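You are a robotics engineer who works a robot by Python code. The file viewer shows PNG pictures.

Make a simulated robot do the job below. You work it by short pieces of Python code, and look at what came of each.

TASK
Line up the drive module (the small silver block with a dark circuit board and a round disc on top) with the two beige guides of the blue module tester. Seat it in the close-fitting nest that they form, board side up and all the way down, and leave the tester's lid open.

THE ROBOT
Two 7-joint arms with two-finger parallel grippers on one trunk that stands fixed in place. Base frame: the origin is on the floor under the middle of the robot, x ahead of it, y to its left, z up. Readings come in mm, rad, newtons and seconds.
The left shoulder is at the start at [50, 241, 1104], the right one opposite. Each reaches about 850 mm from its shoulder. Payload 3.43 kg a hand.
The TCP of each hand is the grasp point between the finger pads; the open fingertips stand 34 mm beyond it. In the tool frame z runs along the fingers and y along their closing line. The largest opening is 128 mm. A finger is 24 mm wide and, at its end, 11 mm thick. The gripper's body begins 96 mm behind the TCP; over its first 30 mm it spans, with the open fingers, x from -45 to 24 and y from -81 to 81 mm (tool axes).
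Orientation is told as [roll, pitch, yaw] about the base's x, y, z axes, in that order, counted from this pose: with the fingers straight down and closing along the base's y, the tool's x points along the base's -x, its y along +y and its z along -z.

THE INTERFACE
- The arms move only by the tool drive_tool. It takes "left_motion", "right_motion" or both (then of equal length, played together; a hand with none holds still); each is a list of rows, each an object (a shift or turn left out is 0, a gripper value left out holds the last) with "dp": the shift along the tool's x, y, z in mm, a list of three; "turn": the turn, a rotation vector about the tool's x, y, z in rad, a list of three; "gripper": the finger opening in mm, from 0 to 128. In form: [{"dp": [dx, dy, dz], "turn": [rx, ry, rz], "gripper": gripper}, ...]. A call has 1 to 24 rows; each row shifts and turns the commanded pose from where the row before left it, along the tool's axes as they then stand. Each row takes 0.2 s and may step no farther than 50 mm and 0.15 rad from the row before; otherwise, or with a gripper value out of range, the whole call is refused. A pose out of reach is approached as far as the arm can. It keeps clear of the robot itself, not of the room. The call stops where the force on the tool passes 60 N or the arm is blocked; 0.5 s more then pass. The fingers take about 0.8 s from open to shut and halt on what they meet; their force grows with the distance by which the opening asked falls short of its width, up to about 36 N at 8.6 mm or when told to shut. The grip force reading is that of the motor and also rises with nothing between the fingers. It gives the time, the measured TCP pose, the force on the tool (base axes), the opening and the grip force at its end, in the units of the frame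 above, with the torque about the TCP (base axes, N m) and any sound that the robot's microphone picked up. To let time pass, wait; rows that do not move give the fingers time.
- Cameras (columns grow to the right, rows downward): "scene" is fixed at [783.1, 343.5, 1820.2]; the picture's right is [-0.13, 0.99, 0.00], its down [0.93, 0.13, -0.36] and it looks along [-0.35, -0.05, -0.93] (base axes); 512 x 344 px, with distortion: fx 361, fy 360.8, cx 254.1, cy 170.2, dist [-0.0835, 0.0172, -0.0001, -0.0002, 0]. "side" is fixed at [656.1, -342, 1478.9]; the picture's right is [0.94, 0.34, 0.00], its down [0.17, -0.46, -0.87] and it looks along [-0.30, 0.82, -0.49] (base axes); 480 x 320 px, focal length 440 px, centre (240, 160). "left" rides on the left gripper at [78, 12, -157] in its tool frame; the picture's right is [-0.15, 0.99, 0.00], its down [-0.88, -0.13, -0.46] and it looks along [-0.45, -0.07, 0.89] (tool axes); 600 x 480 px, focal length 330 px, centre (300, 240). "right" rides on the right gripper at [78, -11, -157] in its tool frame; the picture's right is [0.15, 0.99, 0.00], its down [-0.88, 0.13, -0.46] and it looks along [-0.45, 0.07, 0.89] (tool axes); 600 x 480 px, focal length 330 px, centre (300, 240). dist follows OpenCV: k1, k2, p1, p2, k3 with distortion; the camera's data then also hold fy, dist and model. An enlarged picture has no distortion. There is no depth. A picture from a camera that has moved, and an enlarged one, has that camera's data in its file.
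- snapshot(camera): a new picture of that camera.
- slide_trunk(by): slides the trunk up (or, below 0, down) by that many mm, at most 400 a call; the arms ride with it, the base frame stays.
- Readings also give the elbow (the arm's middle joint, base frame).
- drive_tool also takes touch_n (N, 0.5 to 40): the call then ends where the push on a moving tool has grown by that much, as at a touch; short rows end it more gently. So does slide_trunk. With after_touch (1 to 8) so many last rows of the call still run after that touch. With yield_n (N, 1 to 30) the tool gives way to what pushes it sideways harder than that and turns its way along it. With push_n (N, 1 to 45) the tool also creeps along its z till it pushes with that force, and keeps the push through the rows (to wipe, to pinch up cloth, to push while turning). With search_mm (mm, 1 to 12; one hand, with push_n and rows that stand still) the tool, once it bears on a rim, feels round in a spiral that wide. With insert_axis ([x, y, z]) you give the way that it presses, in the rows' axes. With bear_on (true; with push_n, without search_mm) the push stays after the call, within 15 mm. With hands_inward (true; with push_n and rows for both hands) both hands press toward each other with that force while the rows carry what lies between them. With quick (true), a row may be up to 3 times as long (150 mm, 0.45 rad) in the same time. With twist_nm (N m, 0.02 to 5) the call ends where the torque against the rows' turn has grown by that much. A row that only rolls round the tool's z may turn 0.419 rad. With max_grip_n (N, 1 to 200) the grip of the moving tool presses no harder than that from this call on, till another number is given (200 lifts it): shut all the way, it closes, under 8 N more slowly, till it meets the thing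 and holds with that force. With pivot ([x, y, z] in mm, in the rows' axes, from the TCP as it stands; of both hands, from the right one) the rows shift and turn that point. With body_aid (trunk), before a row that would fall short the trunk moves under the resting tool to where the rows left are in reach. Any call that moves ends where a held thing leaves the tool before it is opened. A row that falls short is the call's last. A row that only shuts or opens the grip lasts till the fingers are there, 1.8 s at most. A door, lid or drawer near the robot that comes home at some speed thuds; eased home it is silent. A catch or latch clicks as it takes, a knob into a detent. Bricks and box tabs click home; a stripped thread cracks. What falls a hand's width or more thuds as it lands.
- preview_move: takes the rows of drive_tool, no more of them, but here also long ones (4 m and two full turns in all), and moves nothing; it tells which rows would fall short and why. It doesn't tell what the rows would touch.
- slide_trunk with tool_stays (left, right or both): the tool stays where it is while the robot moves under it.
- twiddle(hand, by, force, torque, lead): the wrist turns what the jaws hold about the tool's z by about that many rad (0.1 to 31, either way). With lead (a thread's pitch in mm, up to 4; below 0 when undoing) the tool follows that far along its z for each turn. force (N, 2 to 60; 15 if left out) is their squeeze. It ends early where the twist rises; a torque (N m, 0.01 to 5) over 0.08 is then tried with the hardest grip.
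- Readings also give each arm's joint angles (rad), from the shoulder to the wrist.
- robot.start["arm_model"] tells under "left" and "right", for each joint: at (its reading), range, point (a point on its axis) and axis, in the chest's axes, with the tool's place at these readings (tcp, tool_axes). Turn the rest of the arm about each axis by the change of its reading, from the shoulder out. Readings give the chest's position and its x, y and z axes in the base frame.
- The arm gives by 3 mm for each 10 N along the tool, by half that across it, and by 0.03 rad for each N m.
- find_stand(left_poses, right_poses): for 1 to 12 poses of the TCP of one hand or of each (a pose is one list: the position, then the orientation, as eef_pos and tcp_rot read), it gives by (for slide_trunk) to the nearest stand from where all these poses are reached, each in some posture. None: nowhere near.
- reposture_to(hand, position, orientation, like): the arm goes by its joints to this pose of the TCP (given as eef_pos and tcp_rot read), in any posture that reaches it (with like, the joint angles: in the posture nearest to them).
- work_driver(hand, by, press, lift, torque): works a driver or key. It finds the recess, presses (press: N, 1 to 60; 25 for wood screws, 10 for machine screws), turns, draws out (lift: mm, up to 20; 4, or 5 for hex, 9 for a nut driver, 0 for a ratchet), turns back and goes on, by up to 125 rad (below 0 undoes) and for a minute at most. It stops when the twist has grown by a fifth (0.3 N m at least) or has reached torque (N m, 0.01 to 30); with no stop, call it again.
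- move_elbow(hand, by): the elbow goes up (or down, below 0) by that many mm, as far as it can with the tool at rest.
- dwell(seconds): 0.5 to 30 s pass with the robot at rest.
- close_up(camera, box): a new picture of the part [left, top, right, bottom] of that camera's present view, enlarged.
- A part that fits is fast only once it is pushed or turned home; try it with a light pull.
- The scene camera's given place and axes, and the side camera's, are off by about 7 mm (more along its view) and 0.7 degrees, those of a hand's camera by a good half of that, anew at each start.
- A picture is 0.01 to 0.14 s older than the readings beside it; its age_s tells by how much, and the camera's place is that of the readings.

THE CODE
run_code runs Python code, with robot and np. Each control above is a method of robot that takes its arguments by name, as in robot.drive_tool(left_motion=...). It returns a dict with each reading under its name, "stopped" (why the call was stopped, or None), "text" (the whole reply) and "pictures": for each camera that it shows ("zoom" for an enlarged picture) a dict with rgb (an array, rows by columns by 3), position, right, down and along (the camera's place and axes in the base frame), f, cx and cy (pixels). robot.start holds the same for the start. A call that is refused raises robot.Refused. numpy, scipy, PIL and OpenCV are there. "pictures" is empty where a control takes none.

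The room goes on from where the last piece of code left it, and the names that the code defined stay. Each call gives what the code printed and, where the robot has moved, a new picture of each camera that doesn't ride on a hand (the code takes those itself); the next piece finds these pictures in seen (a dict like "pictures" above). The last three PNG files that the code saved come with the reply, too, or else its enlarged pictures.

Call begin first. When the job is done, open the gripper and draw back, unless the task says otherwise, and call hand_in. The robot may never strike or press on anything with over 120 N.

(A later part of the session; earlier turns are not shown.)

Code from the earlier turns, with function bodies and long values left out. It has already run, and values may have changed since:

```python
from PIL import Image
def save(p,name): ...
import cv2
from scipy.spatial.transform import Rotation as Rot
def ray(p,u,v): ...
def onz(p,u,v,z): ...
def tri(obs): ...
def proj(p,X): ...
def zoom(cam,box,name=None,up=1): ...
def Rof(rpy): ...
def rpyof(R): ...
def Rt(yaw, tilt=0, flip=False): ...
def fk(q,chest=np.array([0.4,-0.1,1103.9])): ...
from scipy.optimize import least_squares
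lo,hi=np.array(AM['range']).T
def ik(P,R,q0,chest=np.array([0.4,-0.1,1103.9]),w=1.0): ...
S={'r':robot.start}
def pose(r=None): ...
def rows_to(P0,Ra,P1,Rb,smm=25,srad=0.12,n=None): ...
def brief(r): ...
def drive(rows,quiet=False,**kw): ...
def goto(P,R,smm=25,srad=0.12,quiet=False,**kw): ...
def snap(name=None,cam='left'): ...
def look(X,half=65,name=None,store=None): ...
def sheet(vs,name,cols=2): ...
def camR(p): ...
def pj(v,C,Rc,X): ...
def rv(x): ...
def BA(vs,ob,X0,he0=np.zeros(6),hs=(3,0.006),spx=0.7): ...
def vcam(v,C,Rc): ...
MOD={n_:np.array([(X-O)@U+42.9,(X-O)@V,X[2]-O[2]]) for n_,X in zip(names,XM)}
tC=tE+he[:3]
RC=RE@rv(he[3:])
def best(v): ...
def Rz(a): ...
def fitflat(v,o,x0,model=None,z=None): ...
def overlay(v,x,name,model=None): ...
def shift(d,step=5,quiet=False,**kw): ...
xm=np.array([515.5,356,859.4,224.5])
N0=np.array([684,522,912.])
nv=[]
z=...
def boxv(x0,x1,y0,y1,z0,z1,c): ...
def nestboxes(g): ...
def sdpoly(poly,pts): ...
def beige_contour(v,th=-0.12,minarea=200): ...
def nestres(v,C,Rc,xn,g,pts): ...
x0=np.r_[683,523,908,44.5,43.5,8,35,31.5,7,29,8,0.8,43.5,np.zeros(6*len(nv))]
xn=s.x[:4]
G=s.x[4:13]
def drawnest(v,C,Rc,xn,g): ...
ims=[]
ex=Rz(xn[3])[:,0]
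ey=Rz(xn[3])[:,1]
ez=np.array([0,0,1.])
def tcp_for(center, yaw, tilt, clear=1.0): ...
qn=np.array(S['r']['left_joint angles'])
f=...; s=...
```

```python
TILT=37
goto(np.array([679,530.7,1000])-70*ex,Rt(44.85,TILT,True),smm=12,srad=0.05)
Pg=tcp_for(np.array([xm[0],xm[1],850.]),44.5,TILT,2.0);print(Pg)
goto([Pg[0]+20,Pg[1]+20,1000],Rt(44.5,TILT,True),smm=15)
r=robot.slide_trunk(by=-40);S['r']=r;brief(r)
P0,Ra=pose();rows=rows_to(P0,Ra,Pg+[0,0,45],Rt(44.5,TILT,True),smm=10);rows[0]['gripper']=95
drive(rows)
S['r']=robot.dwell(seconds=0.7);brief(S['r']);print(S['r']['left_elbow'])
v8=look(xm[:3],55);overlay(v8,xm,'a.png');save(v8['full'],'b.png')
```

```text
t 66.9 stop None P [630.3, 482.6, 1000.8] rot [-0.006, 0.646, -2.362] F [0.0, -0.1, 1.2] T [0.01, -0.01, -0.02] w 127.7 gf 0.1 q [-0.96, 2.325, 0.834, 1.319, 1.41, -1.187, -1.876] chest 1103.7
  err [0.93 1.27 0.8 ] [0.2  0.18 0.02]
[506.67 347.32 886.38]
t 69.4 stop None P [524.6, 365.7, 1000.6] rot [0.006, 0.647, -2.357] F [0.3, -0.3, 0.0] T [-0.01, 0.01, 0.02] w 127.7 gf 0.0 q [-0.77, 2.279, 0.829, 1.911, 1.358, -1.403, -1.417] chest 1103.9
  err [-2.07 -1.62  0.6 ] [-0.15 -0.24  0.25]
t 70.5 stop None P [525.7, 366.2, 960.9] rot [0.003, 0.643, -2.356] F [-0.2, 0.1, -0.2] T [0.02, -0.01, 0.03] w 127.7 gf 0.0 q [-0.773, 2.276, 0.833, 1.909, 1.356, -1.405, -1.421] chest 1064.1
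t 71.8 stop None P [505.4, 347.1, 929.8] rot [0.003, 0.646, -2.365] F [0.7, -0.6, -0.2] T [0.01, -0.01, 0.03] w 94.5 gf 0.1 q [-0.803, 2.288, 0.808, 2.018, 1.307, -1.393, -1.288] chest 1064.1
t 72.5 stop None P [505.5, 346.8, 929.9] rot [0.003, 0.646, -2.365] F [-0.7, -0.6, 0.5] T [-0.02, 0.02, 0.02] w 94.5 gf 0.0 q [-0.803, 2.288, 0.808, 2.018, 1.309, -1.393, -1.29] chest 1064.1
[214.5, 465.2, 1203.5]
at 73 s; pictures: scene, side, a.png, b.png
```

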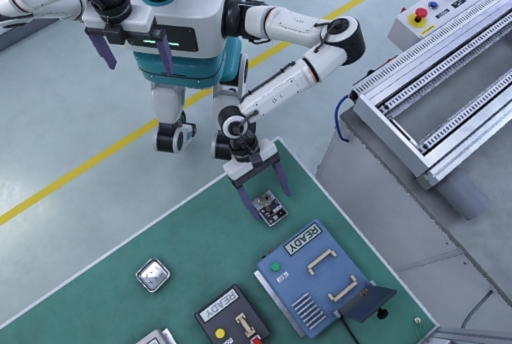

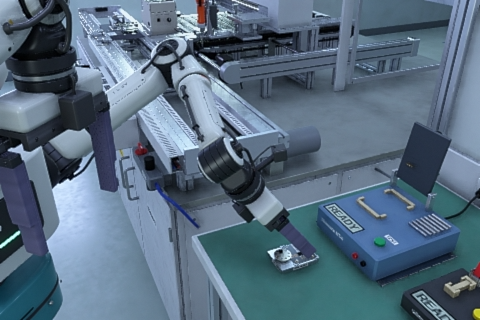

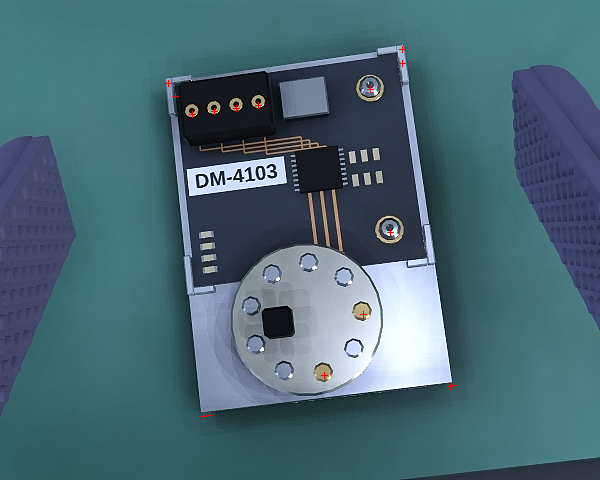

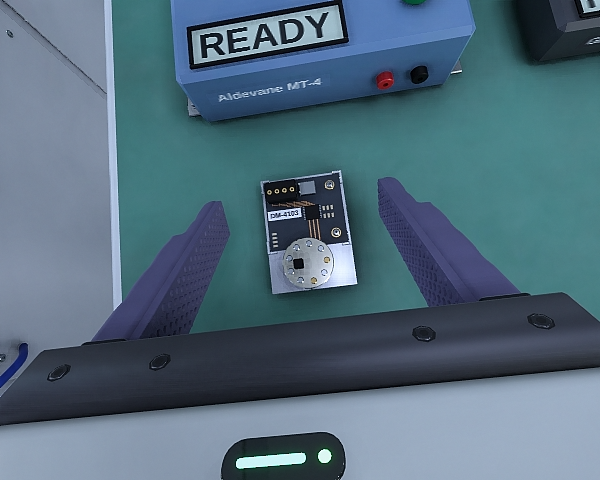

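```python
xm=fitflat(v8,dict(p1=(191.5,110),p2=(213.5,107),p3=(236,104),p4=(258.5,101.5),s1=(370,87),s2=(390,229),c1=(452,382),c2=(201,412),g1=(362,311),g2=(323,372)),xm)
Pg=tcp_for(np.array([xm[0],xm[1],850.]),xm[3]-180,TILT,2.0);print(Pg)
goto(Pg+[0,0,22],Rt(xm[3]-180,TILT,True),smm=6)
v9=look(xm[:3],55);overlay(v9,xm,'a.png')
```

```text
fit [516.02 356.55 859.9  224.23] rms 0.35
[507.15 347.92 886.38]
t 73.7 stop None P [506.2, 348.4, 908.5] rot [-0.005, 0.652, -2.378] F [-0.3, -0.2, 0.5] T [0.01, 0.0, 0.02] w 94.5 gf 0.1 q [-0.843, 2.297, 0.778, 2.023, 1.255, -1.358, -1.255] chest 1064.1
  err [-0.95  0.48  0.12] [ 0.41 -0.1  -0.31]
at 74 s; pictures: scene, side, a.png
```

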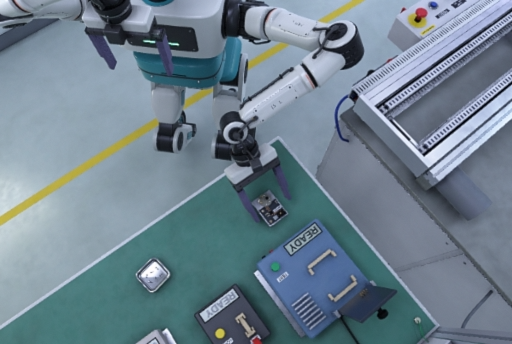

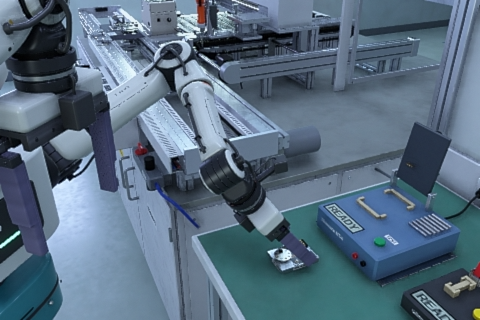

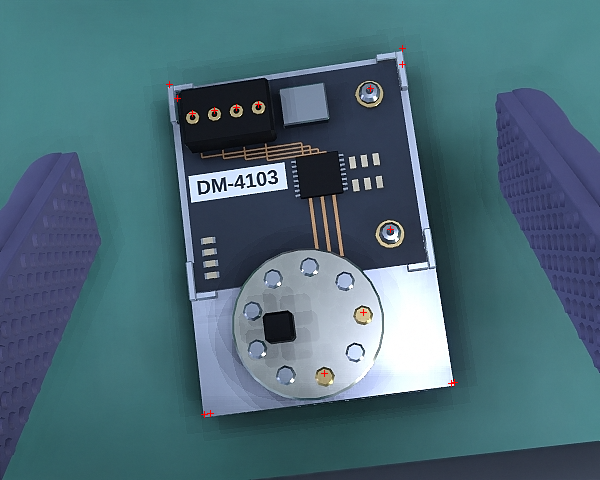

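```python
shift([0,0,-16],4,touch_n=4)
drive([{'gripper':76},{},{}],quiet=True)
P0,Ra=pose();r=robot.drive_tool(left_motion=rows_to(P0,Ra,P0+[0,0,-16],Ra,smm=0.8),touch_n=3);S['r']=r;brief(r)
S['r']=robot.dwell(seconds=0.5);brief(S['r']);print(S['r']['left_mean force'])
v9=look(xm[:3],55);overlay(v9,xm,'a.png')
zoom('side',[260,225,335,285],'c.png');
```

```text
t 74.9 stop None P [509.1, 349.8, 893.4] rot [-0.005, 0.652, -2.378] F [1.0, 0.0, -0.2] T [0.0, -0.01, 0.05] w 94.5 gf 0.0 q [-0.873, 2.302, 0.763, 2.023, 1.225, -1.333, -1.229] chest 1064.1
t 79.3 stop stopped in row 15 (left hand): the force on the tool changed by as much as was asked; the commanded pose now lies on the row's line, as far along as the tool got P [507.1, 349.3, 883.8] rot [-0.003, 0.652, -2.378] F [-0.4, 0.3, 0.3] T [0.0, -0.02, 0.02] w 75.7 gf 0.0 q [-0.906, 2.293, 0.773, 2.032, 1.196, -1.337, -1.208] chest 1064.4
t 79.8 stop None P [507.1, 349.3, 883.8] rot [-0.005, 0.652, -2.378] F [-0.3, 1.2, 0.4] T [0.0, -0.03, 0.0] w 75.7 gf 0.1 q [-0.906, 2.293, 0.773, 2.032, 1.196, -1.337, -1.208] chest 1064.5
[0.48, -0.18, 0.3]
at 80 s; pictures: scene, side, a.png, c.png
```

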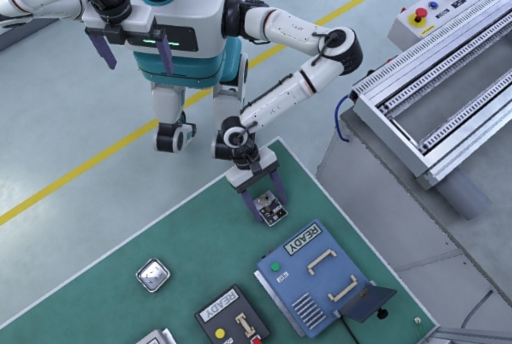

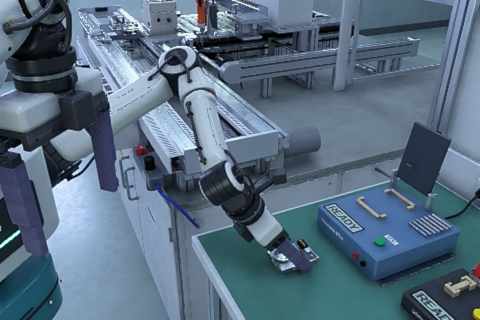

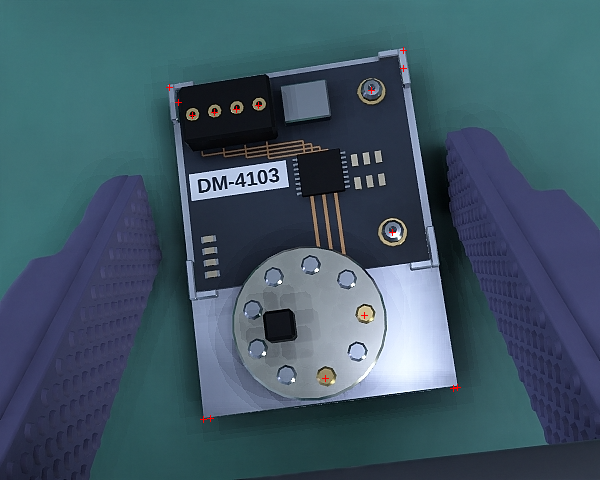

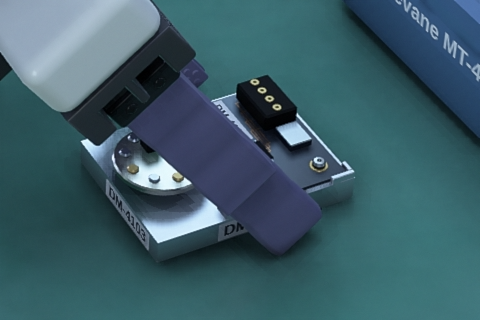

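```python
shift([0,0,1.5],2)
drive([{'gripper':68},{}],quiet=True)
r=drive([{'gripper':0},{},{}],max_grip_n=32)
S['r']=robot.dwell(seconds=0.5);brief(S['r']);print(S['r']['left_mean force'])
Pgr,Rgr=pose()
BOX=[225,165,395,310]
g0=zoom('left',BOX,'a.png');g0['P'],g0['R']=pose()
shift([0,0,25],4)
S['r']=robot.dwell(seconds=1.0);brief(S['r']);print(S['r']['left_mean force'])
g1=zoom('left',BOX,'b.png');g1['P'],g1['R']=pose()
zoom('side',[260,215,335,275],'c.png');
```

```text
t 80.2 stop None P [507.4, 347.2, 884.8] rot [-0.005, 0.652, -2.378] F [0.4, -0.4, 0.3] T [-0.01, 0.0, -0.04] w 75.7 gf 0.0 q [-0.902, 2.295, 0.773, 2.032, 1.197, -1.339, -1.21] chest 1064.4
t 82.4 stop None P [507.4, 347.1, 885.0] rot [-0.001, 0.649, -2.377] F [-0.3, -0.4, 0.0] T [0.01, -0.01, 0.01] w 61.3 gf 31.8 q [-0.902, 2.293, 0.775, 2.033, 1.197, -1.339, -1.21] chest 1064.5
t 82.9 stop None P [507.4, 347.1, 885.0] rot [-0.001, 0.649, -2.377] F [-0.6, 0.2, 0.1] T [-0.06, 0.0, -0.02] w 61.3 gf 31.6 q [-0.902, 2.293, 0.775, 2.032, 1.197, -1.339, -1.21] chest 1064.5
[0.22, 0.01, 0.06]
t 84.6 stop None P [508.8, 348.6, 909.9] rot [-0.005, 0.648, -2.38] F [0.0, -0.1, -1.3] T [0.02, 0.02, -0.01] w 61.3 gf 31.5 q [-0.848, 2.293, 0.789, 2.019, 1.255, -1.363, -1.262] chest 1064.5
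t 85.6 stop None P [508.7, 348.7, 909.5] rot [-0.006, 0.649, -2.376] F [0.7, 0.3, -1.7] T [0.0, 0.04, 0.01] w 61.3 gf 31.9 q [-0.85, 2.293, 0.789, 2.021, 1.255, -1.363, -1.26] chest 1064.5
[0.16, 0.0, -1.16]
at 86 s; pictures: scene, side, a.png, b.png, c.png
```

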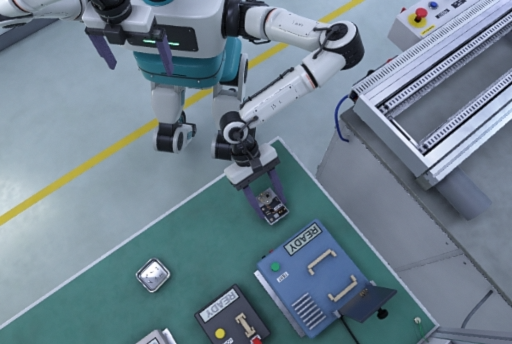

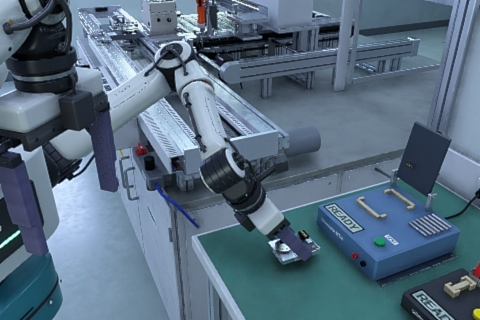

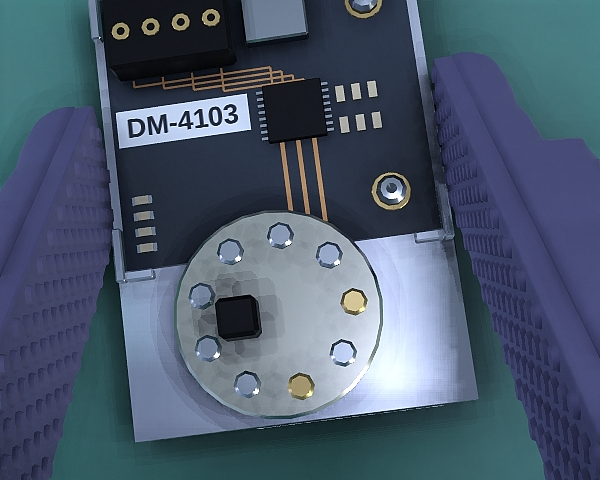

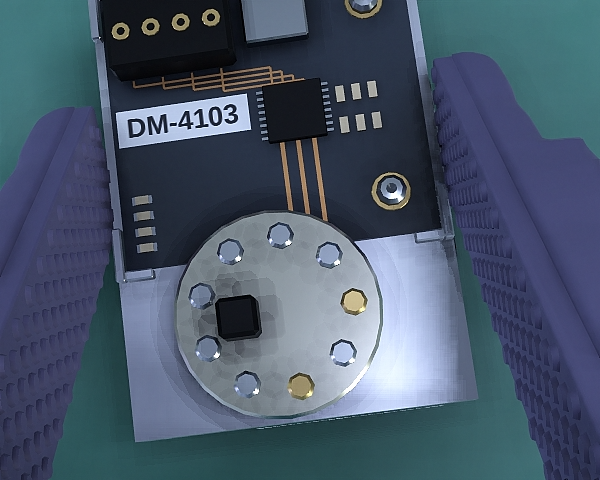

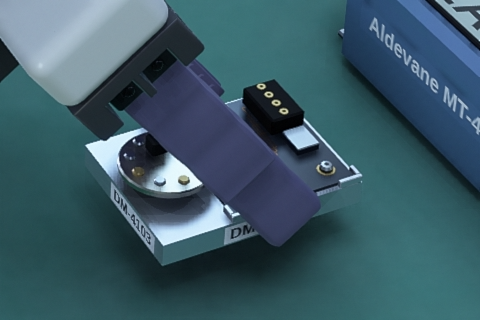

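```python
xg=fitflat(g0,dict(p1=(121,31),p2=(151,26.5),p3=(181,22),p4=(211,17.5),s2=(392,188),c1=(478,399),c2=(135,442),g1=(354,301),g2=(301,386)),xm)
b=best(g0)
Rmt=b['Rb'].T@Rz(xg[3]);tmt=b['Rb'].T@(xg[:3]-b['Pb']);print(tmt,b['Pb'])
def tool_for(mpos,myaw):
    R=Rz(myaw)@Rmt.T;return np.array(mpos)-R@tmt,R
P0,Ra=pose()
goto(P0+[0,0,90],Ra,smm=10)
Pt,R=tool_for(xn[:3]+[0,0,9.4+50]-10*ex,xn[3]+180)
P0,Ra=pose();print(Pt,robot.preview_move(left_motion=rows_to(P0,Ra,Pt,R,smm=12))['text'])
goto(Pt,R,smm=12)
Pt,R=tool_for(xn[:3]+[0,0,9.4+22],xn[3]+180)
goto(Pt,R,smm=5,touch_n=4)
S['r']=robot.dwell(seconds=1.0);brief(S['r']);print(S['r']['left_mean force'])
BOX2=[190,125,430,317]
h1=zoom('left',BOX2,'a.png');h1['P'],h1['R']=pose()
zoom('side',[340,160,440,235],'c.png');
```

```text
fit [515.5  355.74 858.63 224.14] rms 0.49
[-6.34 -0.11 27.81] [507.12 347.46 884.6 ]
t 87.9 stop None P [505.2, 348.2, 999.1] rot [-0.004, 0.649, -2.376] F [-0.2, 0.0, -1.4] T [-0.01, 0.0, -0.02] w 61.3 gf 31.3 q [-0.684, 2.297, 0.873, 1.948, 1.44, -1.484, -1.435] chest 1064.7
  err [-3.5 -0.5 -0.4] [-0.07 -0.06 -0.07]
[663.61 515.21 994.41] every row is in reach
t 92.2 stop None P [664.7, 513.8, 993.9] rot [0.001, 0.652, -2.366] F [-0.2, 0.2, -0.7] T [-0.02, 0.01, 0.03] w 61.3 gf 31.6 q [-1.023, 2.416, 0.876, 1.004, 1.527, -1.161, -2.115] chest 1064.9
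  err [ 1.09 -1.41 -0.51] [-0.04 -0.18 -0.19]
t 93.9 stop None P [670.5, 523.1, 969.6] rot [0.001, 0.654, -2.358] F [0.6, -1.3, -0.7] T [-0.04, -0.02, 0.01] w 61.3 gf 31.3 q [-1.075, 2.417, 0.866, 0.974, 1.522, -1.112, -2.107] chest 1064.9
  err [-0.2   0.84  3.19] [ 0.04 -0.26  0.27]
t 94.9 stop None P [670.3, 523.5, 969.3] rot [0.001, 0.654, -2.358] F [0.5, 0.0, -0.5] T [-0.03, -0.01, -0.03] w 61.3 gf 31.5 q [-1.075, 2.416, 0.866, 0.976, 1.522, -1.112, -2.107] chest 1064.9
[-0.08, -0.1, -1.3]
at 95 s; pictures: scene, side, a.png, c.png
```

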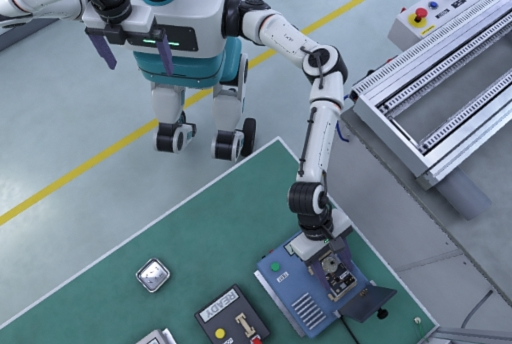

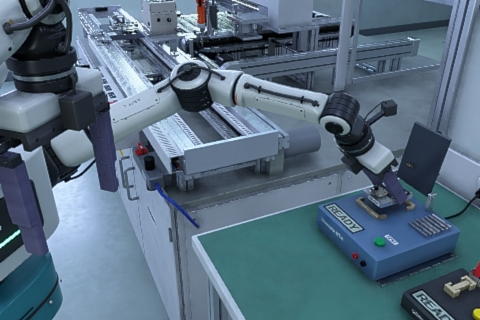

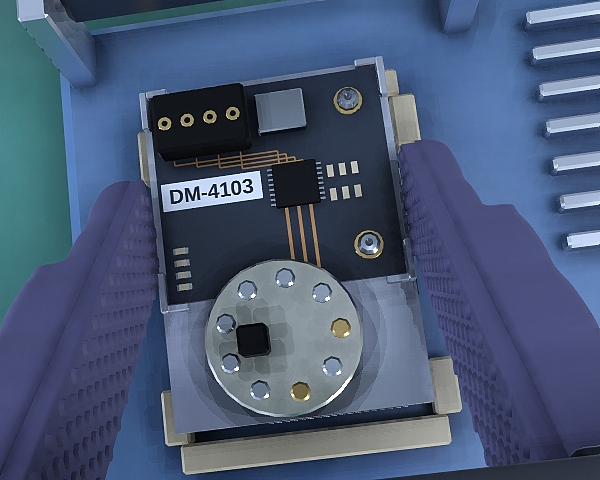

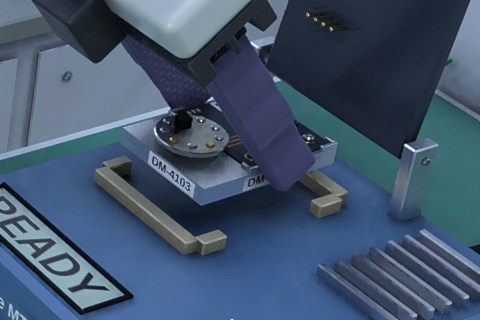

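```python
def rel(v,name,mo=None,thr=3):
    b=best(v);C=b['position'];Rc=camR(b)
    Rm=b['Rb']@Rmt;tm=b['Pb']+b['Rb']@tmt
    if mo:
        Xm=np.array([MOD[k] for k in mo]);uv=np.array(list(mo.values()),float)
        print('module reproj',(pj(b,C,Rc,Xm@Rm.T+tm)-uv).round(1).tolist())
    body=boxv(-43,43,-31,31,-9.4,2,0.01)@Rm.T+tm
    ct=beige_contour(v,minarea=40)
    ct=ct[sdpoly(pj(b,C,Rc,body),ct)>4]
    x=xn.copy()
    for th in (14,6,thr,1.5):
        e=nestres(b,C,Rc,x,G,ct);k=np.abs(e)<th
        s=least_squares(lambda x:nestres(b,C,Rc,x,G,ct[k]),x,loss='cauchy',f_scale=max(0.5,th/4));x=s.x
    print('nest',x,'n',k.sum(),'of',len(ct),'rms',np.std(s.fun).round(2))
    d=Rz(x[3]).T@(tm-Rm[:,2]*9.4-x[:3]);ang=Rot.from_matrix(Rz(x[3]+180).T@Rm).as_rotvec(degrees=True)
    print('module underside in nest frame',d,'angles',ang)
    im=drawnest(b,C,Rc,x,G)
    for X in MOD.values():
        u,w=pj(b,C,Rc,Rm@X+tm)[0];cv2.circle(im,(int(u),int(w)),2,(0,255,0),-1)
    Image.fromarray(im).save(name)
    return d,ang,x
d,ang,x1=rel(h1,'a.png',dict(p1=(164.5,123.5),p4=(233,113.5),s1=(347,98),s2=(369,243),g1=(341,327),g2=(300,391),c2=(175,432)))
```

```text
module reproj [[0.2, -0.4], [-0.2, -0.4], [0.7, -0.3], [0.0, -0.2], [-0.2, 0.8], [0.4, 0.3], [0.7, 1.4]]
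nest [678.98 530.88 909.29  44.84] n 404 of 421 rms 0.24
module underside in nest frame [ 0.99  0.84 24.2 ] angles [0.25 0.17 0.35]
at 95 s; pictures: a.png
```

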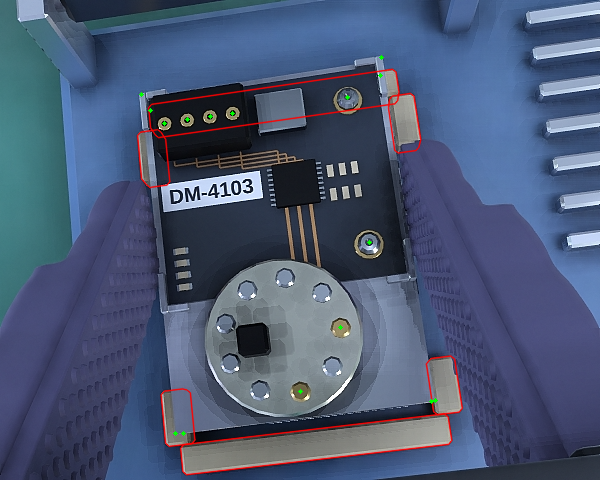

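```python
def corr(d,ang,dz,step=2,gain=1.0,**kw):
    P0,Ra=pose();Rn=Rz(xn[3])
    dR=rv(-np.radians(Rz(xn[3]+180)@np.array(ang))*gain)
    m=P0+Ra@tmt;m2=m+Rn@np.array([-d[0]*gain,-d[1]*gain,dz]);R=dR@Ra
    return drive(rows_to(P0,Ra,m2-R@tmt,R,smm=step),**kw)
corr(d,[0,0,ang[2]],-12,touch_n=3)
S['r']=robot.dwell(seconds=1.0);brief(S['r']);print(S['r']['left_mean force'])
h2=zoom('left',BOX2);h2['P'],h2['R']=pose()
d,ang,x2=rel(h2,'a.png')
```

```text
t 96.6 stop None P [669.2, 524.1, 955.8] rot [-0.002, 0.648, -2.365] F [0.2, 0.8, -0.4] T [-0.04, 0.01, -0.02] w 61.3 gf 31.6 q [-1.087, 2.407, 0.859, 0.995, 1.515, -1.096, -2.093] chest 1064.9
t 97.6 stop None P [669.1, 524.2, 955.8] rot [-0.002, 0.648, -2.365] F [-0.5, 0.3, -0.6] T [0.01, 0.01, 0.0] w 61.3 gf 31.3 q [-1.087, 2.409, 0.859, 0.995, 1.517, -1.096, -2.094] chest 1064.9
[0.3, 0.04, -1.21]
nest [678.88 531.63 908.76  44.88] n 572 of 633 rms 0.29
module underside in nest frame [-0.67  1.26 11.89] angles [ 0.01 -0.15  0.03]
at 98 s; pictures: scene, side, a.png
```

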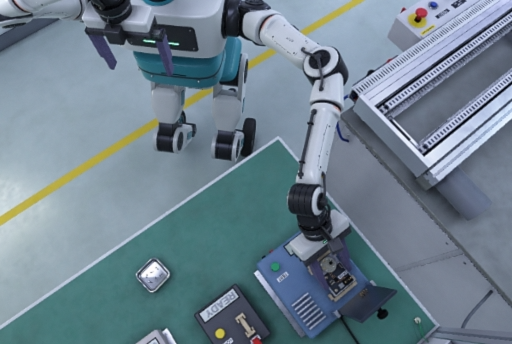

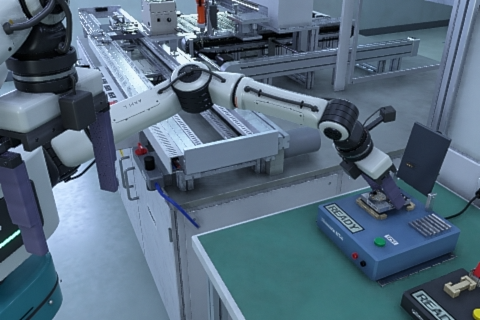

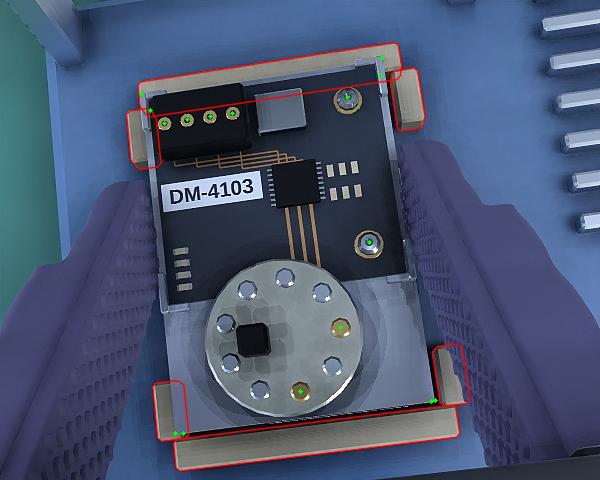

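```python
corr(d,[0,0,0],-1.5,step=0.8,touch_n=3)
S['r']=robot.dwell(seconds=1.0);brief(S['r']);print(S['r']['left_mean force'])
h3=zoom('left',BOX2);h3['P'],h3['R']=pose()
d,ang,x3=rel(h3,'a.png')
```

```text
t 98.5 stop None P [673.9, 523.0, 954.1] rot [-0.003, 0.647, -2.366] F [0.7, 0.1, -1.2] T [0.0, -0.01, -0.04] w 61.3 gf 30.8 q [-1.101, 2.419, 0.862, 0.97, 1.524, -1.091, -2.103] chest 1064.9
t 99.5 stop None P [673.7, 523.2, 954.5] rot [-0.002, 0.647, -2.364] F [-1.5, -0.7, -0.8] T [0.03, 0.01, 0.02] w 61.3 gf 31.5 q [-1.1, 2.419, 0.862, 0.972, 1.524, -1.091, -2.103] chest 1064.9
[-0.03, 0.11, -1.1]
nest [679.94 531.27 908.92  44.9 ] n 622 of 642 rms 0.32
module underside in nest frame [ 1.83 -0.89 10.11] angles [ 0.09 -0.2   0.02]
at 100 s; pictures: scene, side, a.png
```

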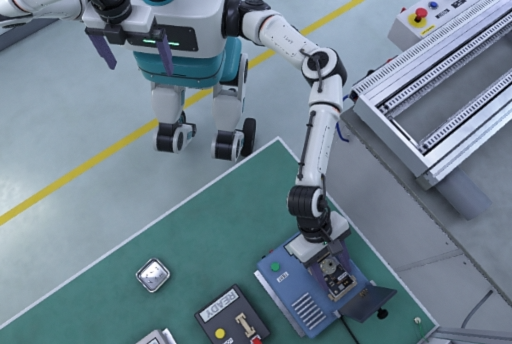

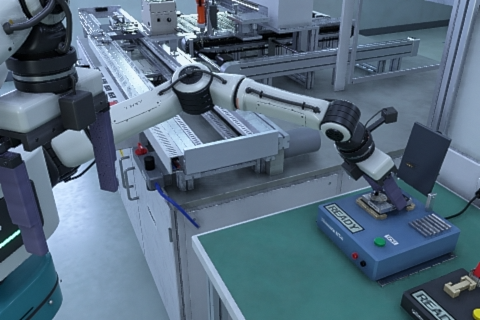

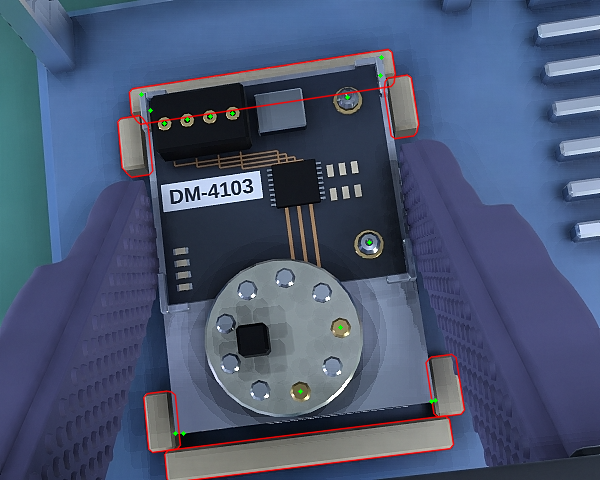

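```python
for it in range(4):
    if max(abs(d[0]),abs(d[1]))<0.6: break
    corr(d,[0,0,0],0,step=0.8,gain=0.5,touch_n=3,quiet=True)
    S['r']=robot.dwell(seconds=0.8);brief(S['r'])
    h3=zoom('left',BOX2);h3['P'],h3['R']=pose()
    d,ang,x3=rel(h3,'a.png')
```

```text
t 101.1 stop None P [671.6, 522.2, 954.9] rot [-0.002, 0.647, -2.364] F [0.5, -0.3, -1.3] T [0.02, 0.0, -0.01] w 61.3 gf 31.7 q [-1.096, 2.414, 0.86, 0.983, 1.52, -1.091, -2.096] chest 1064.9
nest [679.29 530.82 909.19  44.85] n 590 of 637 rms 0.26
module underside in nest frame [ 0.43 -0.52  9.81] angles [ 0.04 -0.15  0.04]
at 101 s; pictures: scene, side, a.png
```

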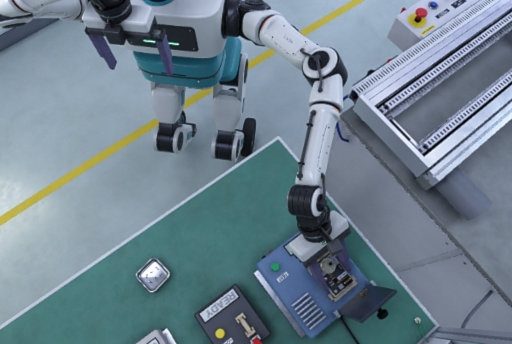

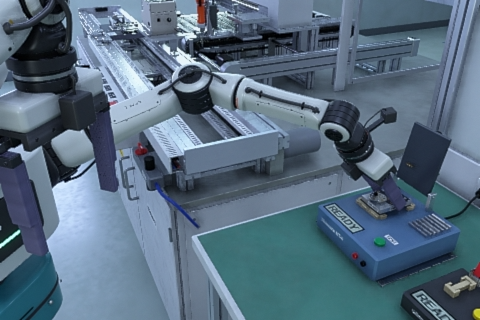

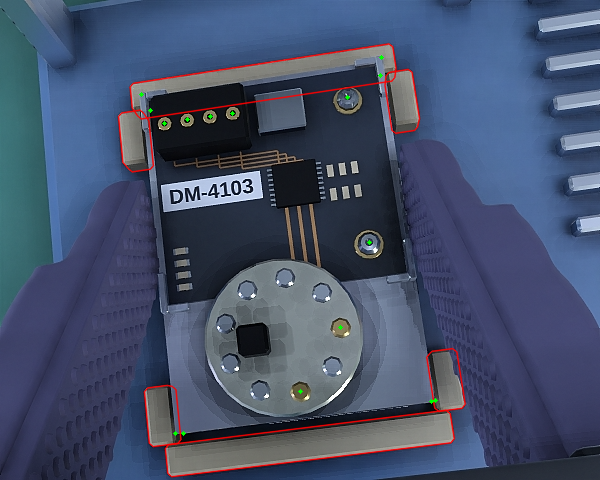

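```python
r=shift([0,0,-5],0.8,touch_n=3)
S['r']=robot.dwell(seconds=0.8);brief(S['r']);print(S['r']['left_mean force'])
h4=zoom('left',BOX2);h4['P'],h4['R']=pose()
d,ang,x4=rel(h4,'a.png')
```

```text
t 103.0 stop None P [671.9, 523.4, 950.5] rot [-0.002, 0.647, -2.364] F [-0.5, 0.0, -1.4] T [-0.03, 0.06, 0.06] w 61.3 gf 32.2 q [-1.103, 2.416, 0.859, 0.981, 1.518, -1.084, -2.093] chest 1064.9
t 103.8 stop None P [671.9, 523.4, 950.6] rot [-0.002, 0.647, -2.364] F [-0.3, -0.1, -2.1] T [-0.01, 0.02, 0.0] w 61.3 gf 31.3 q [-1.103, 2.416, 0.859, 0.981, 1.518, -1.084, -2.093] chest 1064.9
[-0.15, -0.2, -1.05]
nest [678.94 531.54 908.52  44.87] n 633 of 677 rms 0.27
module underside in nest frame [ 1.17 -0.72  5.71] angles [ 0.06 -0.2   0.03]
at 104 s; pictures: scene, side, a.png
```

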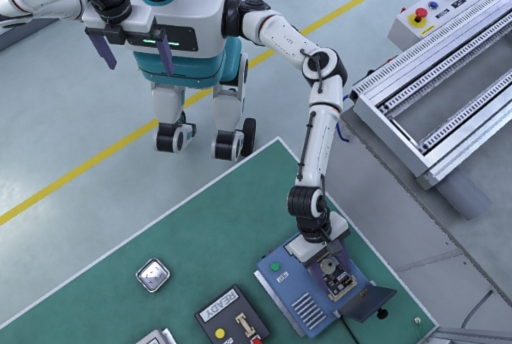

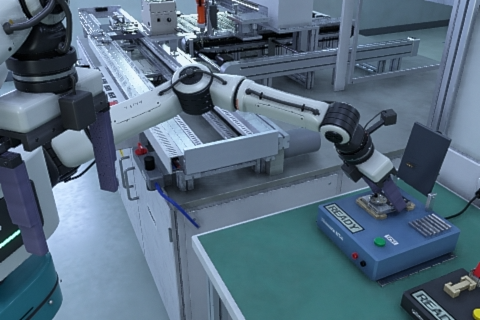

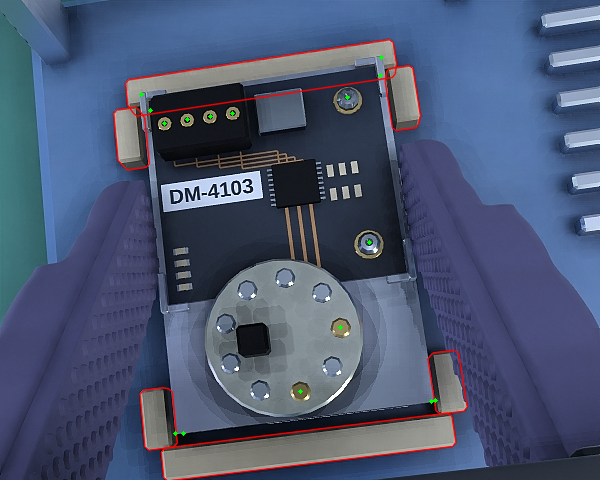

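```python
corr(d,[0,0,0],-2,step=0.8,gain=0.6,touch_n=3,quiet=True)
P0,Ra=pose();r=robot.drive_tool(left_motion=rows_to(P0,Ra,P0+[0,0,-10],Ra,smm=0.6),touch_n=4);S['r']=r;brief(r)
S['r']=robot.dwell(seconds=0.8);brief(S['r']);print(S['r']['left_mean force'])
h5=zoom('left',BOX2);h5['P'],h5['R']=pose()
d,ang,x5=rel(h5,'a.png')
zoom('side',[345,170,425,230],'c.png');
```

```text
t 106.8 stop stopped in row 8 (left hand): the force on the tool changed by as much as was asked; the commanded pose now lies on the row's line, as far along as the tool got P [671.8, 520.8, 946.4] rot [-0.003, 0.649, -2.366] F [-0.2, 0.3, -0.5] T [0.07, -0.01, 0.0] w 61.3 gf 31.5 q [-1.105, 2.41, 0.852, 1.0, 1.51, -1.075, -2.073] chest 1064.9
t 107.6 stop None P [671.8, 520.9, 946.4] rot [-0.003, 0.649, -2.366] F [-0.2, -1.1, 0.1] T [0.04, -0.01, -0.04] w 61.3 gf 32.0 q [-1.105, 2.41, 0.852, 0.998, 1.51, -1.077, -2.073] chest 1064.9
[0.03, 0.01, -0.09]
nest [679.54 530.66 909.06  44.81] n 635 of 701 rms 0.23
module underside in nest frame [-0.56 -1.07  1.19] angles [-0.01 -0.06  0.02]
at 108 s; pictures: scene, side, a.png, c.png
```

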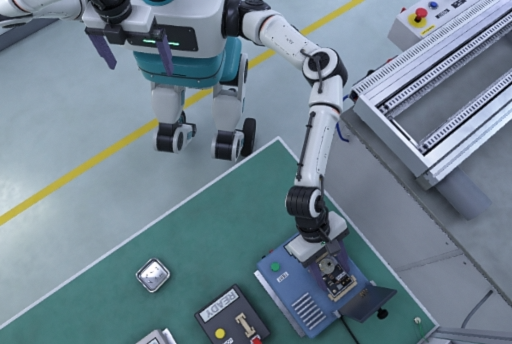

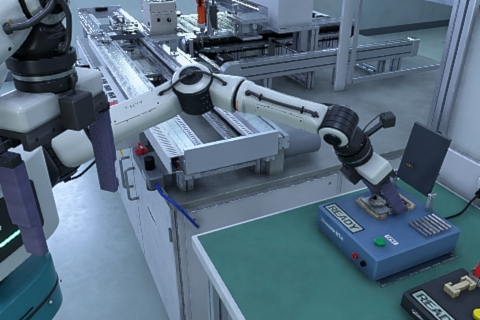

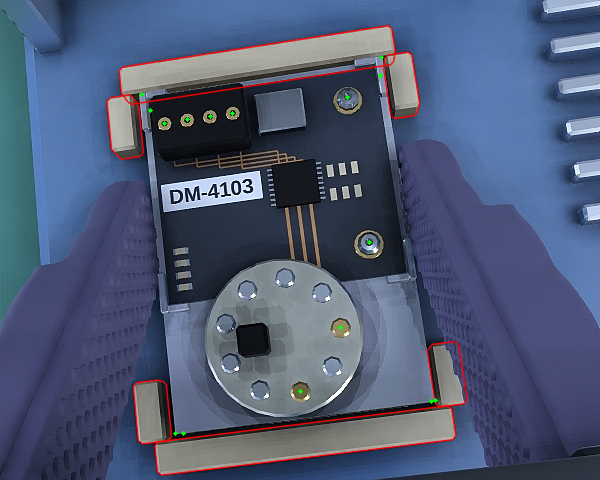

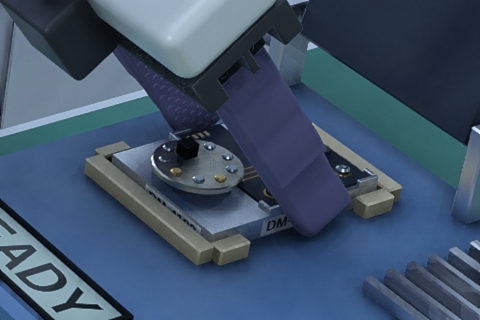

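```python
for i in range(3):
    shift([0,0,-0.8],0.8,quiet=True)
    S['r']=robot.dwell(seconds=0.6);print(S['r']['left_eef_pos'],S['r']['left_mean force'],S['r']['left_wrist_torque'])
    n_press=i+1
    if S['r']['left_mean force'][2]>5: break
h6=zoom('left',BOX2);h6['P'],h6['R']=pose()
d,ang,x6=rel(h6,'a.png',dict(p1=(164.5,123.5),p4=(233,113.5)))
```

```text
[671.9, 520.8, 946.3] [-0.11, -0.13, 0.72] [0.11, -0.05, 0.05]
[671.8, 520.8, 946.3] [0.68, 0.67, 2.34] [0.03, -0.03, 0.01]
[671.0, 521.9, 945.9] [0.9, 0.28, 3.92] [0.06, 0.0, -0.04]
module reproj [[0.2, -0.4], [-0.2, -0.4]]
nest [678.94 531.54 909.19  44.81] n 498 of 591 rms 0.21
module underside in nest frame [-1.4  -0.86  1.11] angles [-0.05  0.03 -0.01]
at 110 s; pictures: scene, side, a.png
```

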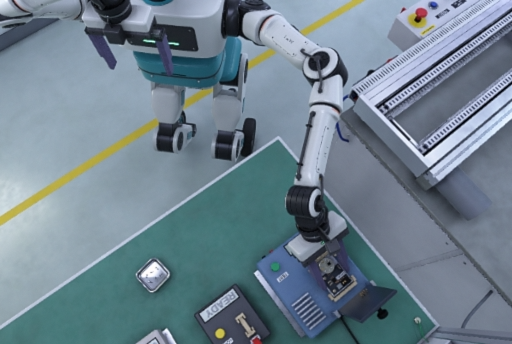

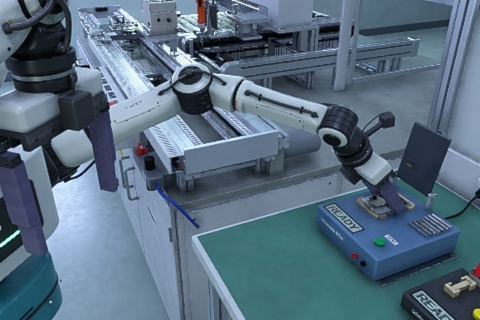

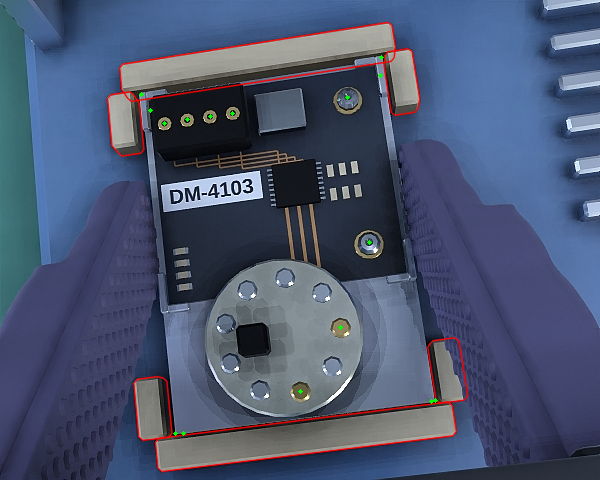

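```python
corr(d,[0,0,0],1.6,step=0.8,gain=0.7,quiet=True)
S['r']=robot.dwell(seconds=0.8);print(S['r']['left_eef_pos'],S['r']['left_mean force'])
h6=zoom('left',BOX2);h6['P'],h6['R']=pose()
d,ang,x6=rel(h6,'a.png')
```

```text
[671.0, 521.7, 945.4] [-0.33, -0.83, 2.14]
nest [679.27 530.96 909.09  44.84] n 632 of 714 rms 0.26
module underside in nest frame [-0.66 -0.16  1.1 ] angles [-0.05  0.01 -0.01]
at 112 s; pictures: scene, side, a.png
```

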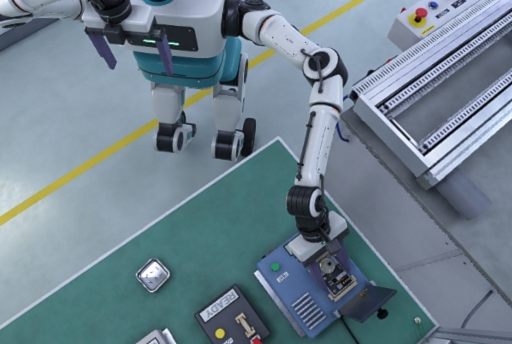

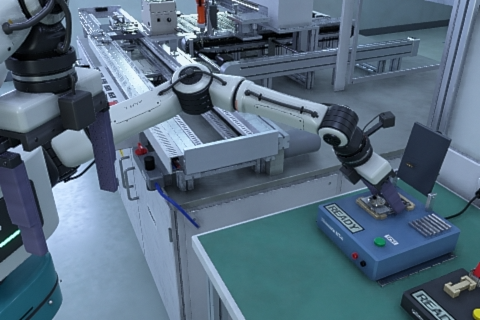

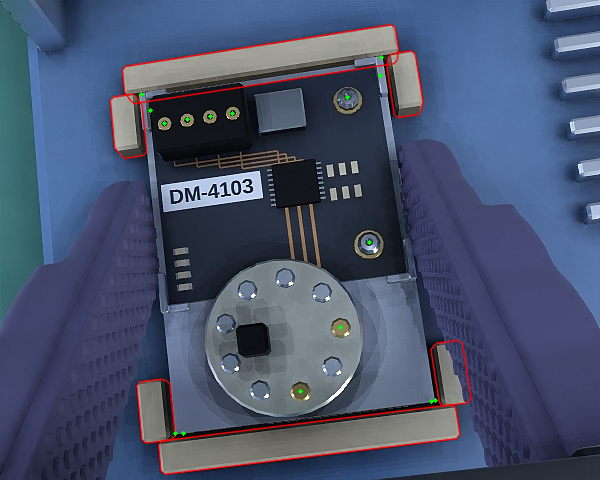

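```python
shift([0,0,0.8],0.8,quiet=True)
drive([{'gripper':66},{},{'gripper':72},{},{'gripper':82},{},{}],max_grip_n=200)
shift(-8*ex+[0,0,30],4)
drive([{'gripper':128},{},{},{}],quiet=True)
shift(-25*ex+[0,0,15],8)
S['r']=robot.dwell(seconds=1.0);brief(S['r'])
f1=look(xn[:3]+[0,0,8],62,'a.png');save(f1['full'],'b.png')
zoom('side',[345,170,425,230],'c.png');
```

```text
t 114.5 stop None P [671.5, 522.4, 945.3] rot [-0.004, 0.649, -2.364] F [0.7, 0.6, 0.5] T [-0.02, -0.01, -0.01] w 82.3 gf 0.1 q [-1.103, 2.409, 0.85, 1.0, 1.51, -1.075, -2.075] chest 1065.3
t 116.4 stop None P [665.9, 517.2, 976.9] rot [-0.004, 0.649, -2.364] F [0.9, 0.5, -0.4] T [-0.03, -0.03, -0.03] w 82.3 gf 0.0 q [-1.044, 2.412, 0.857, 1.009, 1.525, -1.133, -2.1] chest 1065.3
t 119.5 stop None P [645.6, 499.7, 991.0] rot [-0.003, 0.649, -2.367] F [0.3, 0.3, -1.0] T [-0.01, 0.0, 0.01] w 128.1 gf 0.0 q [-0.956, 2.375, 0.838, 1.154, 1.496, -1.183, -2.019] chest 1065.3
t 120.5 stop None P [645.8, 499.5, 991.1] rot [-0.004, 0.648, -2.364] F [0.9, -0.7, 0.2] T [0.0, -0.05, 0.02] w 128.1 gf 0.0 q [-0.958, 2.377, 0.838, 1.152, 1.496, -1.183, -2.019] chest 1065.3
at 120 s; pictures: scene, side, a.png, b.png, c.png
```

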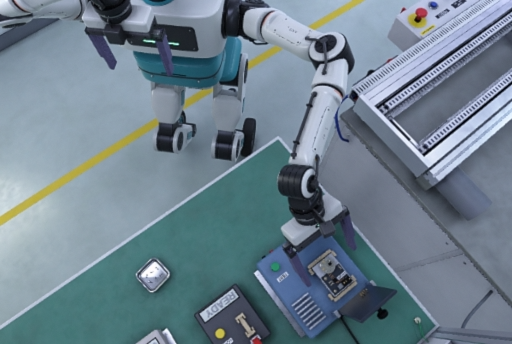

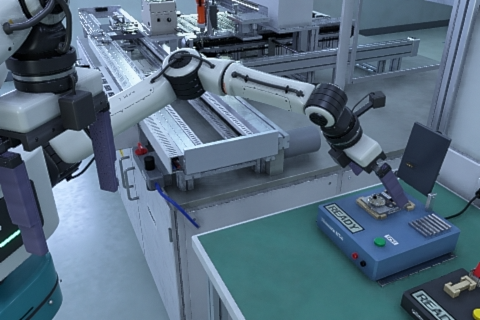

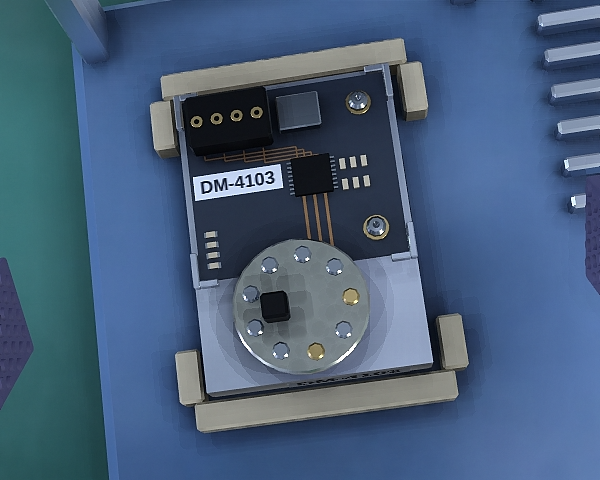

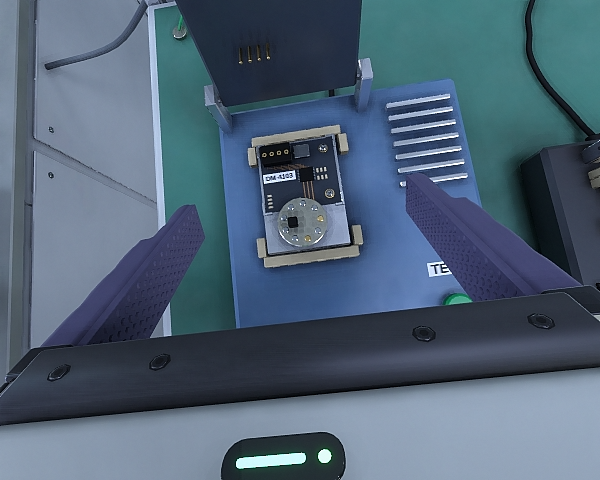

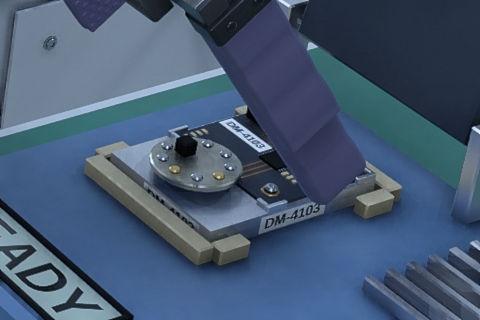

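```python
goto([520,380,1060],Rt(44.5,TILT,True),smm=15)
S['r']=robot.dwell(seconds=2.0);brief(S['r'])
zoom('side',[350,172,422,226],'a.png');zoom('scene',[295,240,400,325],'b.png');zoom('side',[300,115,480,295],'c.png');
```

```text
t 123.5 stop None P [523.3, 381.5, 1061.8] rot [0.007, 0.649, -2.36] F [-0.8, -0.5, 0.1] T [-0.02, 0.0, -0.01] w 128.1 gf 0.1 q [-0.593, 2.293, 0.874, 1.775, 1.52, -1.517, -1.641] chest 1064.7
  err [3.3 1.5 1.8] [-0.1  -0.36  0.04]
t 125.5 stop None P [523.4, 381.6, 1061.6] rot [0.006, 0.646, -2.359] F [1.0, 0.2, 0.0] T [0.0, -0.01, 0.03] w 128.1 gf 0.0 q [-0.595, 2.293, 0.874, 1.773, 1.522, -1.517, -1.642] chest 1064.7
at 126 s; pictures: scene, side, a.png, b.png, c.png
```

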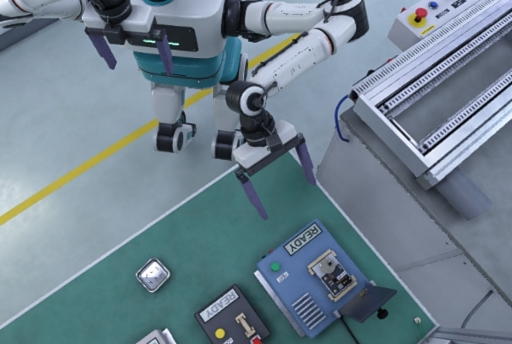

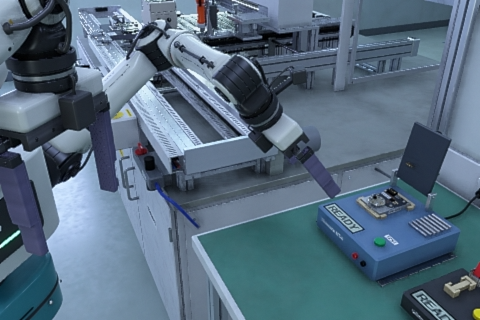

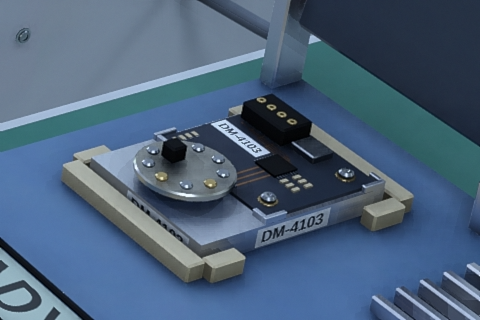

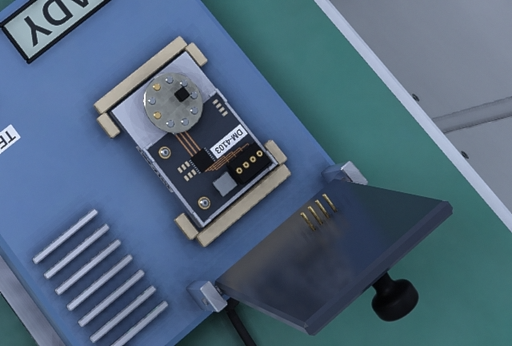

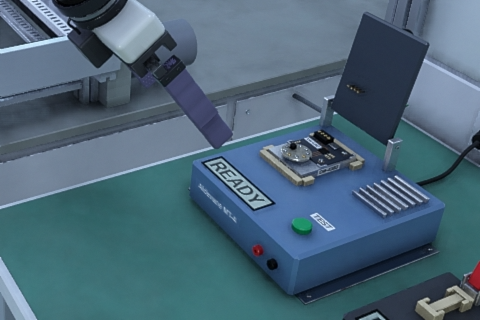

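Request:
hand_in()

```text
Handed in.
```

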